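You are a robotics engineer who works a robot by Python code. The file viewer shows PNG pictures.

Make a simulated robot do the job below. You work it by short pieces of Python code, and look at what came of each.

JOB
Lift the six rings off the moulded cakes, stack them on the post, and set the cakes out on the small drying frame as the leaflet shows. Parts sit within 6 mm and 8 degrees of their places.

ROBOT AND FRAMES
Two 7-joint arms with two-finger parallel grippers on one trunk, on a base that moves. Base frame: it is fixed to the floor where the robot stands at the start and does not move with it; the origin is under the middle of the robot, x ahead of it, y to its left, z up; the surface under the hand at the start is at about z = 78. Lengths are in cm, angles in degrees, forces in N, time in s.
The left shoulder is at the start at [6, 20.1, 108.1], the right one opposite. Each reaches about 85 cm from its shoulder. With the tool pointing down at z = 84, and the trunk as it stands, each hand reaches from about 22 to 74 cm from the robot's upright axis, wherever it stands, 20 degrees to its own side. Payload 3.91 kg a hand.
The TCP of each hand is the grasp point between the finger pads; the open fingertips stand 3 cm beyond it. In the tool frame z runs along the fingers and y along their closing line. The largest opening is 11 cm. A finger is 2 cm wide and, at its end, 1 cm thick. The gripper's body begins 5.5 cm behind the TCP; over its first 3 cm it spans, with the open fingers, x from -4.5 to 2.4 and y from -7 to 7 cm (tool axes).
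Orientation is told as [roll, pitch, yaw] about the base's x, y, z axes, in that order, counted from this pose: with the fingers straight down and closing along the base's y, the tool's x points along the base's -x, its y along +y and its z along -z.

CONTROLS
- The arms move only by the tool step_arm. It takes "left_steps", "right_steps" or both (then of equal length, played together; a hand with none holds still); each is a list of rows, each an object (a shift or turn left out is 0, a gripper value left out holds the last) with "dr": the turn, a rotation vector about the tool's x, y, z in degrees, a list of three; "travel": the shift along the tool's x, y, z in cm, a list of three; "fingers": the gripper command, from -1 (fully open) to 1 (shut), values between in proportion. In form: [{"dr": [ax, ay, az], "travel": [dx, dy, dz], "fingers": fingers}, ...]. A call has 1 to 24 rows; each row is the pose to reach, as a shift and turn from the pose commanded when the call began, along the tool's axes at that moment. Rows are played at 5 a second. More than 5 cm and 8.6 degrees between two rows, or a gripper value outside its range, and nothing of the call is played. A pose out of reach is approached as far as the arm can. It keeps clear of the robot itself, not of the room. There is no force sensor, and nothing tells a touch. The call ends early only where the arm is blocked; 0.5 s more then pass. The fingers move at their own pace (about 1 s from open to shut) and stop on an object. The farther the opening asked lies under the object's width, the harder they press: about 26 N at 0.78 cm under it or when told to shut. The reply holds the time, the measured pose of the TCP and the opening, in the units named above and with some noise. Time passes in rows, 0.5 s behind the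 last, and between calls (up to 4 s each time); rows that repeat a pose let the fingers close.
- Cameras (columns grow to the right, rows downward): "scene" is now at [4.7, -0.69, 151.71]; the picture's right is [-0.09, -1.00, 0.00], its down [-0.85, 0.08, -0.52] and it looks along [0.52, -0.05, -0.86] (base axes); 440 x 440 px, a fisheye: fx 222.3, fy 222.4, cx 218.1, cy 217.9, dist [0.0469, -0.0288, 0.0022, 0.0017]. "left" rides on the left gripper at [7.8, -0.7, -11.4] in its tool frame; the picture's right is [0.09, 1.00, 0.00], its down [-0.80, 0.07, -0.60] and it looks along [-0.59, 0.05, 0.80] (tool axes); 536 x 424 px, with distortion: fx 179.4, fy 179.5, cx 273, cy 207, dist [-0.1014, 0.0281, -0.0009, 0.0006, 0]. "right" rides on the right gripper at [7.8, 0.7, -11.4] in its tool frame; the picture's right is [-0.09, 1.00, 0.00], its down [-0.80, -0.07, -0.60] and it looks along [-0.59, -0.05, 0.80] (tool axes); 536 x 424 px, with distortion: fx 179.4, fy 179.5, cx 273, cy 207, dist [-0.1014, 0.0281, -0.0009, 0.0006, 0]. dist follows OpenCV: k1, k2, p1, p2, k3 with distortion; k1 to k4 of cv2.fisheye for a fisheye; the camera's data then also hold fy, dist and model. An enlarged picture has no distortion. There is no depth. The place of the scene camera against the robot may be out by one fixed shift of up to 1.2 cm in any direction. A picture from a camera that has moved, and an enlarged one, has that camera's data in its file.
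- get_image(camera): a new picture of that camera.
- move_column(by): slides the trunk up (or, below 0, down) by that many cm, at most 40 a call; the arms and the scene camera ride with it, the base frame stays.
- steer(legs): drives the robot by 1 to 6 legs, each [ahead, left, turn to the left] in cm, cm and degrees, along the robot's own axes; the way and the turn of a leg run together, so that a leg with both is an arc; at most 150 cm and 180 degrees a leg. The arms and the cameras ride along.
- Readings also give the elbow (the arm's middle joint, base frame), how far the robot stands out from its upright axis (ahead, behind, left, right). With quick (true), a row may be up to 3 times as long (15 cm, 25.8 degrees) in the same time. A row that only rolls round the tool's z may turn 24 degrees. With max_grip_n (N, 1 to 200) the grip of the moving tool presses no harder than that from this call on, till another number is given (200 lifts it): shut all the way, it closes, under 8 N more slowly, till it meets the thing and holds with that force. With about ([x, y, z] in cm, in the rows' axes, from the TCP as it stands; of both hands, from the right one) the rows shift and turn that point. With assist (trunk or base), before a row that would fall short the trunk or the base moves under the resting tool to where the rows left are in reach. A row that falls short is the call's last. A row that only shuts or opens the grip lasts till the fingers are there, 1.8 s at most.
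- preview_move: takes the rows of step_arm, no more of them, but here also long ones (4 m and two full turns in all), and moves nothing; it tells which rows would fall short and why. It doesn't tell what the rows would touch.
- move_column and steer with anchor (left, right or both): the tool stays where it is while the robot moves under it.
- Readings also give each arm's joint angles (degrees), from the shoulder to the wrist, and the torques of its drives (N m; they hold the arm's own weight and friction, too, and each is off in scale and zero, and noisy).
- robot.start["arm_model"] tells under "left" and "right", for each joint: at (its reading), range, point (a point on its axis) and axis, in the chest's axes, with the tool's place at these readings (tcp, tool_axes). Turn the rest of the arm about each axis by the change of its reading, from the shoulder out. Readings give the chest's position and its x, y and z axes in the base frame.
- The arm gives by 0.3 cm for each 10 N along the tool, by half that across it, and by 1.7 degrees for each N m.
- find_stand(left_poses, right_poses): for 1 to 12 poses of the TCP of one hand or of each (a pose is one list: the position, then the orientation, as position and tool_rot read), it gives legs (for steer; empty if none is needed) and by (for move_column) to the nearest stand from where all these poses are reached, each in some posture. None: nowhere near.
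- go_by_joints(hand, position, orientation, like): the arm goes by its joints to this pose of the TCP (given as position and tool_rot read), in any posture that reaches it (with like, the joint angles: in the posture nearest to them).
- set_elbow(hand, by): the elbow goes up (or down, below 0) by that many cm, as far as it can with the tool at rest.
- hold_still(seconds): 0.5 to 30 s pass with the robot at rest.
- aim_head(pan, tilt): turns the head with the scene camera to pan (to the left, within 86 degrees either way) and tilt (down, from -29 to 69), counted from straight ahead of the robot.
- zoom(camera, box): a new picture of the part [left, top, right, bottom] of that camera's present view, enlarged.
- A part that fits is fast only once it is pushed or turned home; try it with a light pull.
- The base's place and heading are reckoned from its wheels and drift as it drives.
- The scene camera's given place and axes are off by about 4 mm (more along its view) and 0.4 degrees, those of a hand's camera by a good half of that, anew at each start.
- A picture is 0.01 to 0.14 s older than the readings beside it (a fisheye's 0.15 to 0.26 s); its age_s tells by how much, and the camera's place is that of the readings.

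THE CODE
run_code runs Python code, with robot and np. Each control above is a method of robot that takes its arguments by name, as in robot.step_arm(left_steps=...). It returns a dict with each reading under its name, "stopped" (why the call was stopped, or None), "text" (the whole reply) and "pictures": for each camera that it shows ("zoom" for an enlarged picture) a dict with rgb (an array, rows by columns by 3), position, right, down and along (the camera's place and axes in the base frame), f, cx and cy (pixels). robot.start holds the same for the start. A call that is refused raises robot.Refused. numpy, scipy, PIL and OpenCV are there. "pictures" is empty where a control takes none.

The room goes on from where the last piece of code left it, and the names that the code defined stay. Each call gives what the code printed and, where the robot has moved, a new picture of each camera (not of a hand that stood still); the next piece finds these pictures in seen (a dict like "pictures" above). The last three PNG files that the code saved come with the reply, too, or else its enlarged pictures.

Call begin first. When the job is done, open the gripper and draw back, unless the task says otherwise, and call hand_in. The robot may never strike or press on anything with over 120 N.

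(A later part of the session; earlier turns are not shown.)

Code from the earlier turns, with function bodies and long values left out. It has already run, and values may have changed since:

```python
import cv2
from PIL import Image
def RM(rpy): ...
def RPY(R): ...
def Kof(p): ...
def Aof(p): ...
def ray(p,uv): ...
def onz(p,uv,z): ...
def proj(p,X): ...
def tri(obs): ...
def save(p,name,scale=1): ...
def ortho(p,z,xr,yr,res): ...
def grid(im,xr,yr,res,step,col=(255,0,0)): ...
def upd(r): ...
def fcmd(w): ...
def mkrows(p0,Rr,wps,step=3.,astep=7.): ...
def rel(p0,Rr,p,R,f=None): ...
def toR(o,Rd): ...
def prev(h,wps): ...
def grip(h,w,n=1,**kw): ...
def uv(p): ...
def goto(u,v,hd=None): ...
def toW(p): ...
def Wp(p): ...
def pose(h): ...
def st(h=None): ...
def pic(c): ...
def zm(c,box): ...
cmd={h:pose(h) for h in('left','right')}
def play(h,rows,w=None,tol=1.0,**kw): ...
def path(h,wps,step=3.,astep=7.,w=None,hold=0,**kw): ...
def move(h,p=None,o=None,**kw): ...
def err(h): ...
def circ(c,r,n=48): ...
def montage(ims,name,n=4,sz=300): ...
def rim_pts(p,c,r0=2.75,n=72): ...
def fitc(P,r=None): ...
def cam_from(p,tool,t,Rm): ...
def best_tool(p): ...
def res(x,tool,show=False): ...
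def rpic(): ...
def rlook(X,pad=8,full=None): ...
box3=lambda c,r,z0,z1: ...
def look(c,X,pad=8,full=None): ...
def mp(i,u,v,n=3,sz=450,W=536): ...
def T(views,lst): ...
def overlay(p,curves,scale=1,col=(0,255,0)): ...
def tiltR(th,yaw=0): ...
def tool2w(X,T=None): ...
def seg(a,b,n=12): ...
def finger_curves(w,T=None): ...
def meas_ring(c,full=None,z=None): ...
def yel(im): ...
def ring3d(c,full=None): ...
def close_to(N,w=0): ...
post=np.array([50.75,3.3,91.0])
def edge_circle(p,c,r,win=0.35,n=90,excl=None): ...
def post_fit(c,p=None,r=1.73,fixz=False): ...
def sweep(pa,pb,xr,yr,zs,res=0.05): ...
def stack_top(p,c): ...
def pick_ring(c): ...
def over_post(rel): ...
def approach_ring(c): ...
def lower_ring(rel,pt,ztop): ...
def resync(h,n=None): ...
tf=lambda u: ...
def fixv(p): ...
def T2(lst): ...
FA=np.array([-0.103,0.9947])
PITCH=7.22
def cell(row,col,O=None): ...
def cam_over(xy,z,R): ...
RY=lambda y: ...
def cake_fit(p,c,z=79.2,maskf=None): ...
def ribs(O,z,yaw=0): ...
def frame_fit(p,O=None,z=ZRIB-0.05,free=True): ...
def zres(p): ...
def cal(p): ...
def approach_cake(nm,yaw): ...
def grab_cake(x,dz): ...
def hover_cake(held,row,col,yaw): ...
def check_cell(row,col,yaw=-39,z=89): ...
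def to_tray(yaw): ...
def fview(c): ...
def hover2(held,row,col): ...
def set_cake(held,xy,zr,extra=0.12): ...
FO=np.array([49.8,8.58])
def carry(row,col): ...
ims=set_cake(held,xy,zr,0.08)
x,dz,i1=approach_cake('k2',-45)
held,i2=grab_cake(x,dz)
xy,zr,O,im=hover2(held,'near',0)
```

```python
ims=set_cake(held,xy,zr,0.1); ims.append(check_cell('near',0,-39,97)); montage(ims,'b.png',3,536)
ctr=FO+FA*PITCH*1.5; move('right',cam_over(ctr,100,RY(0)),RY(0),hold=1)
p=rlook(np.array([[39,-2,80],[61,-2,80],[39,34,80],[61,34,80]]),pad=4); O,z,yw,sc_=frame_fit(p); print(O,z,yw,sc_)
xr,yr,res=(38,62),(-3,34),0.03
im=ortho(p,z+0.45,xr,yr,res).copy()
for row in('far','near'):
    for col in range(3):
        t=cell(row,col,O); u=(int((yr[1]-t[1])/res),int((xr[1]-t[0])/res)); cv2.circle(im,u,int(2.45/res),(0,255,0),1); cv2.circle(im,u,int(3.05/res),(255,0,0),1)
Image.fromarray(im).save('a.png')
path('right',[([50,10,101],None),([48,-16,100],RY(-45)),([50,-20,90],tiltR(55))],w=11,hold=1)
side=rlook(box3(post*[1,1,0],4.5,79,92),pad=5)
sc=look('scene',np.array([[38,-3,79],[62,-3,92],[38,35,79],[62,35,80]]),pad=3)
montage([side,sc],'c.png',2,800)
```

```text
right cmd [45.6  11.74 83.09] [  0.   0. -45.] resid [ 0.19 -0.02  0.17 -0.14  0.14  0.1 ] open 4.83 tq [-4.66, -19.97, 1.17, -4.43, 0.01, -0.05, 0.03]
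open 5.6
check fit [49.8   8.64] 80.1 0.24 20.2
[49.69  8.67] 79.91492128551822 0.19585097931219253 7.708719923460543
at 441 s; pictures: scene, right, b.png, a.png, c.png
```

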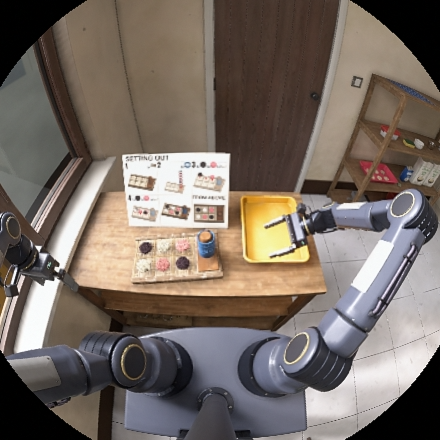

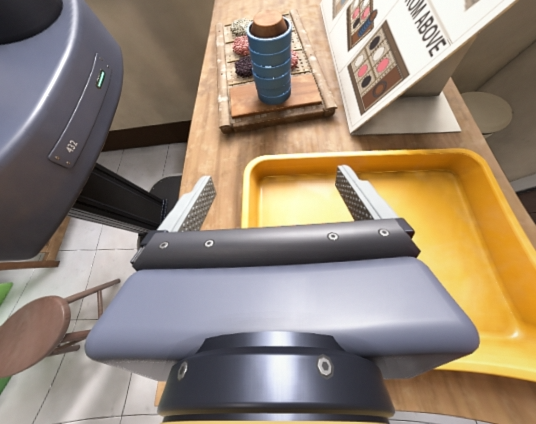

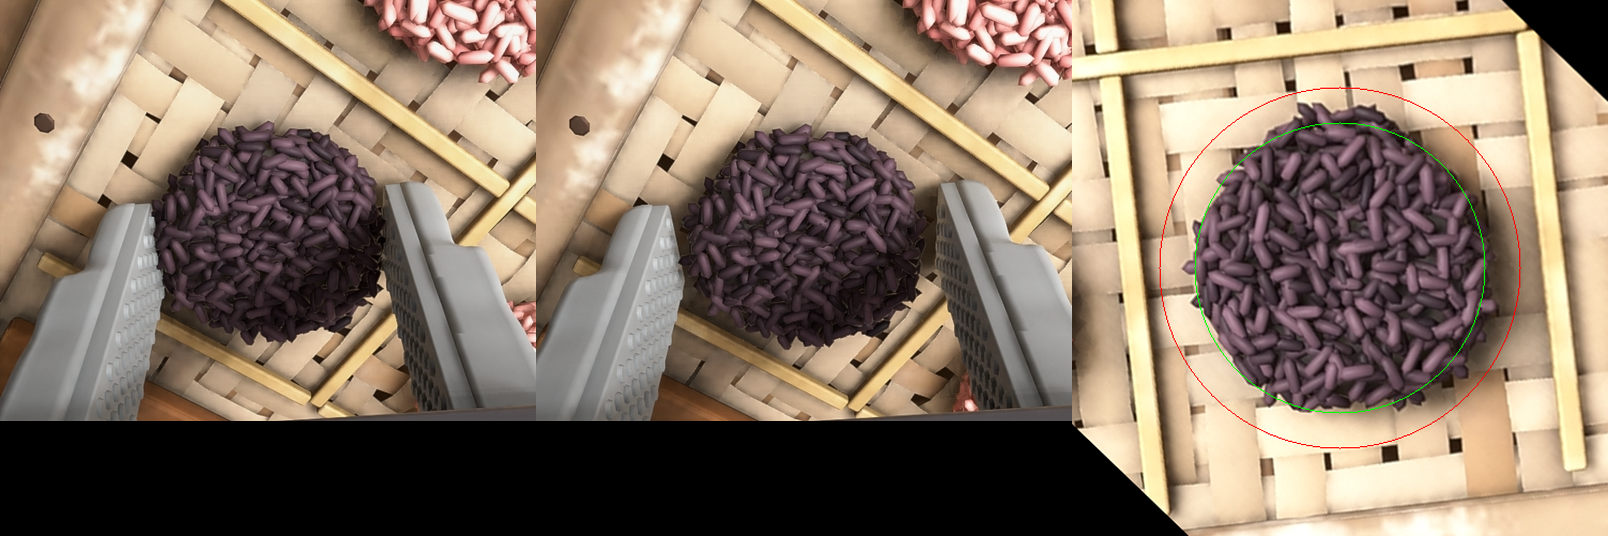

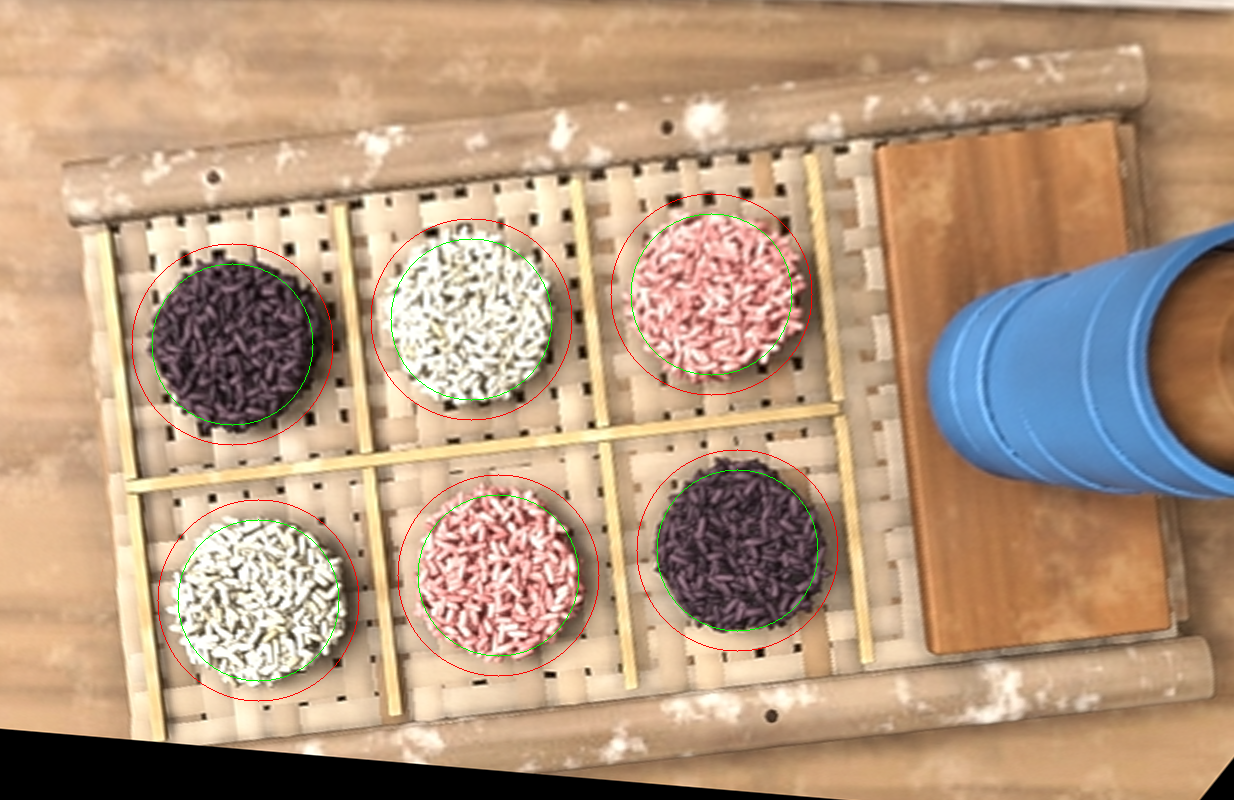

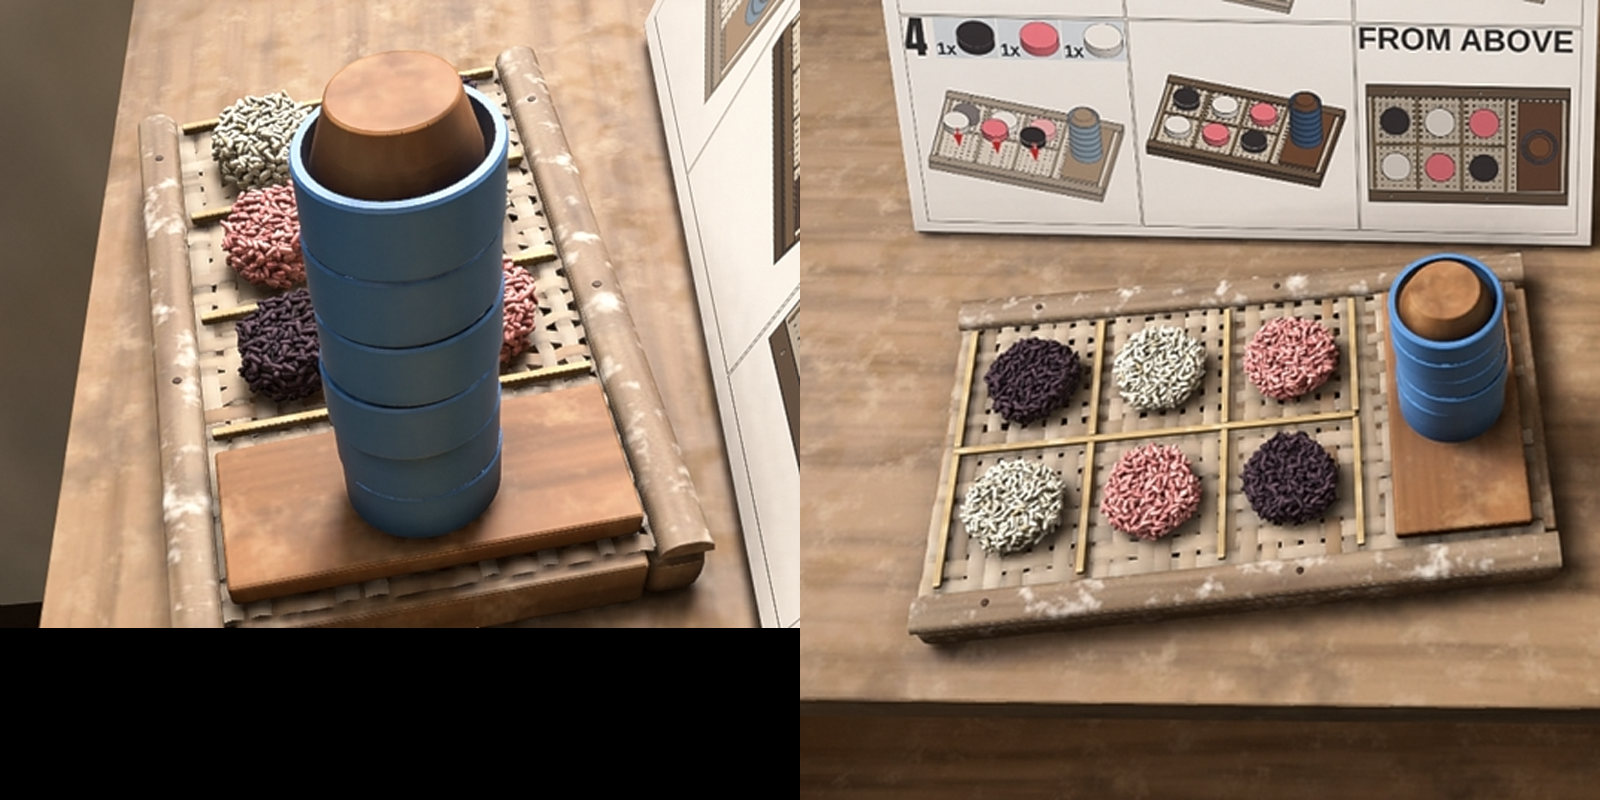

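```python
path('right',[([48,-24,100],RY(-45)),([36,-30,106],RY(0))],w=11,hold=1)
upd(robot.hold_still(seconds=3)); st()
save(zm('scene',[115,145,320,300]),'a.png',2)
```

```text
left [ 25.14  40.91 106.05] [0. 0. 0.] open 11.0 j [-0.3, -22.1, -27.5, 118.9, -29.2, 73.5, -19.7] elb [ -2.94  30.83 135.28]
right [ 36.   -29.9  105.94] [-0.1 -0.2 -0.1] open 10.98 j [4.4, -4.4, -0.2, 115.3, -21.5, 68.7, 3.3] elb [  6.83 -31.54 137.92]
t 448.7 base [113.83, -19.27, 169.8] chest [113.92, -19.33, 105.99] stopped None
at 449 s; pictures: scene, right, a.png
```

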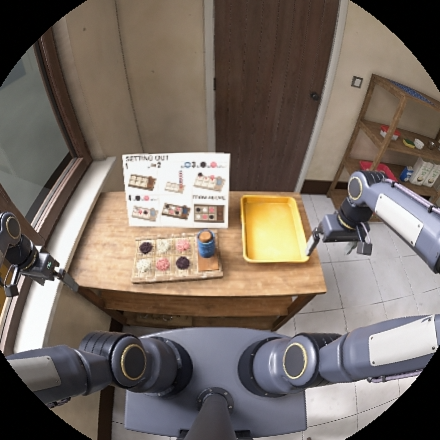

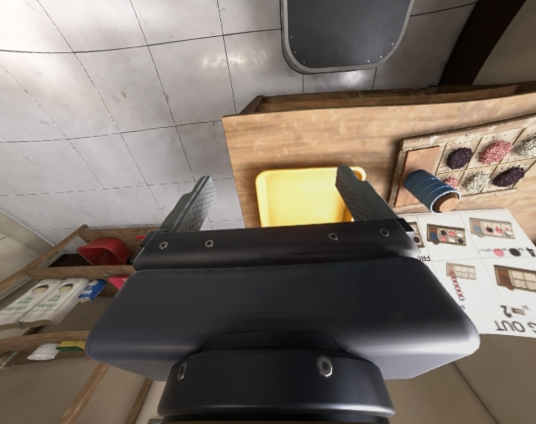

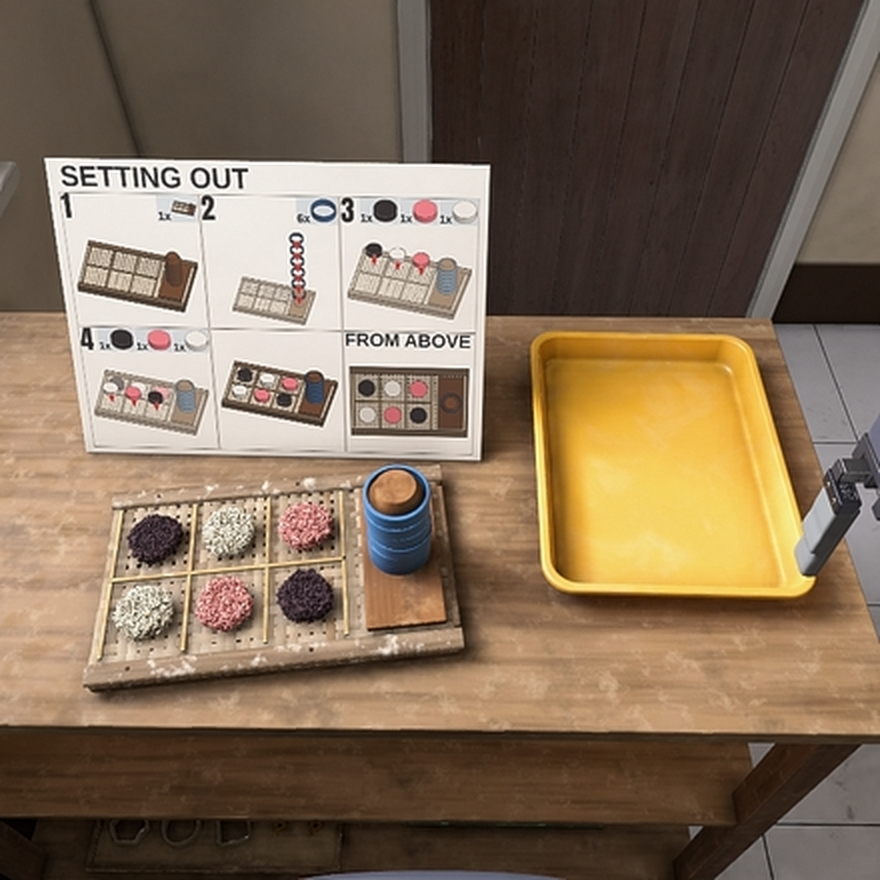

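Request:
hand_in()

```text
Handed in.
```

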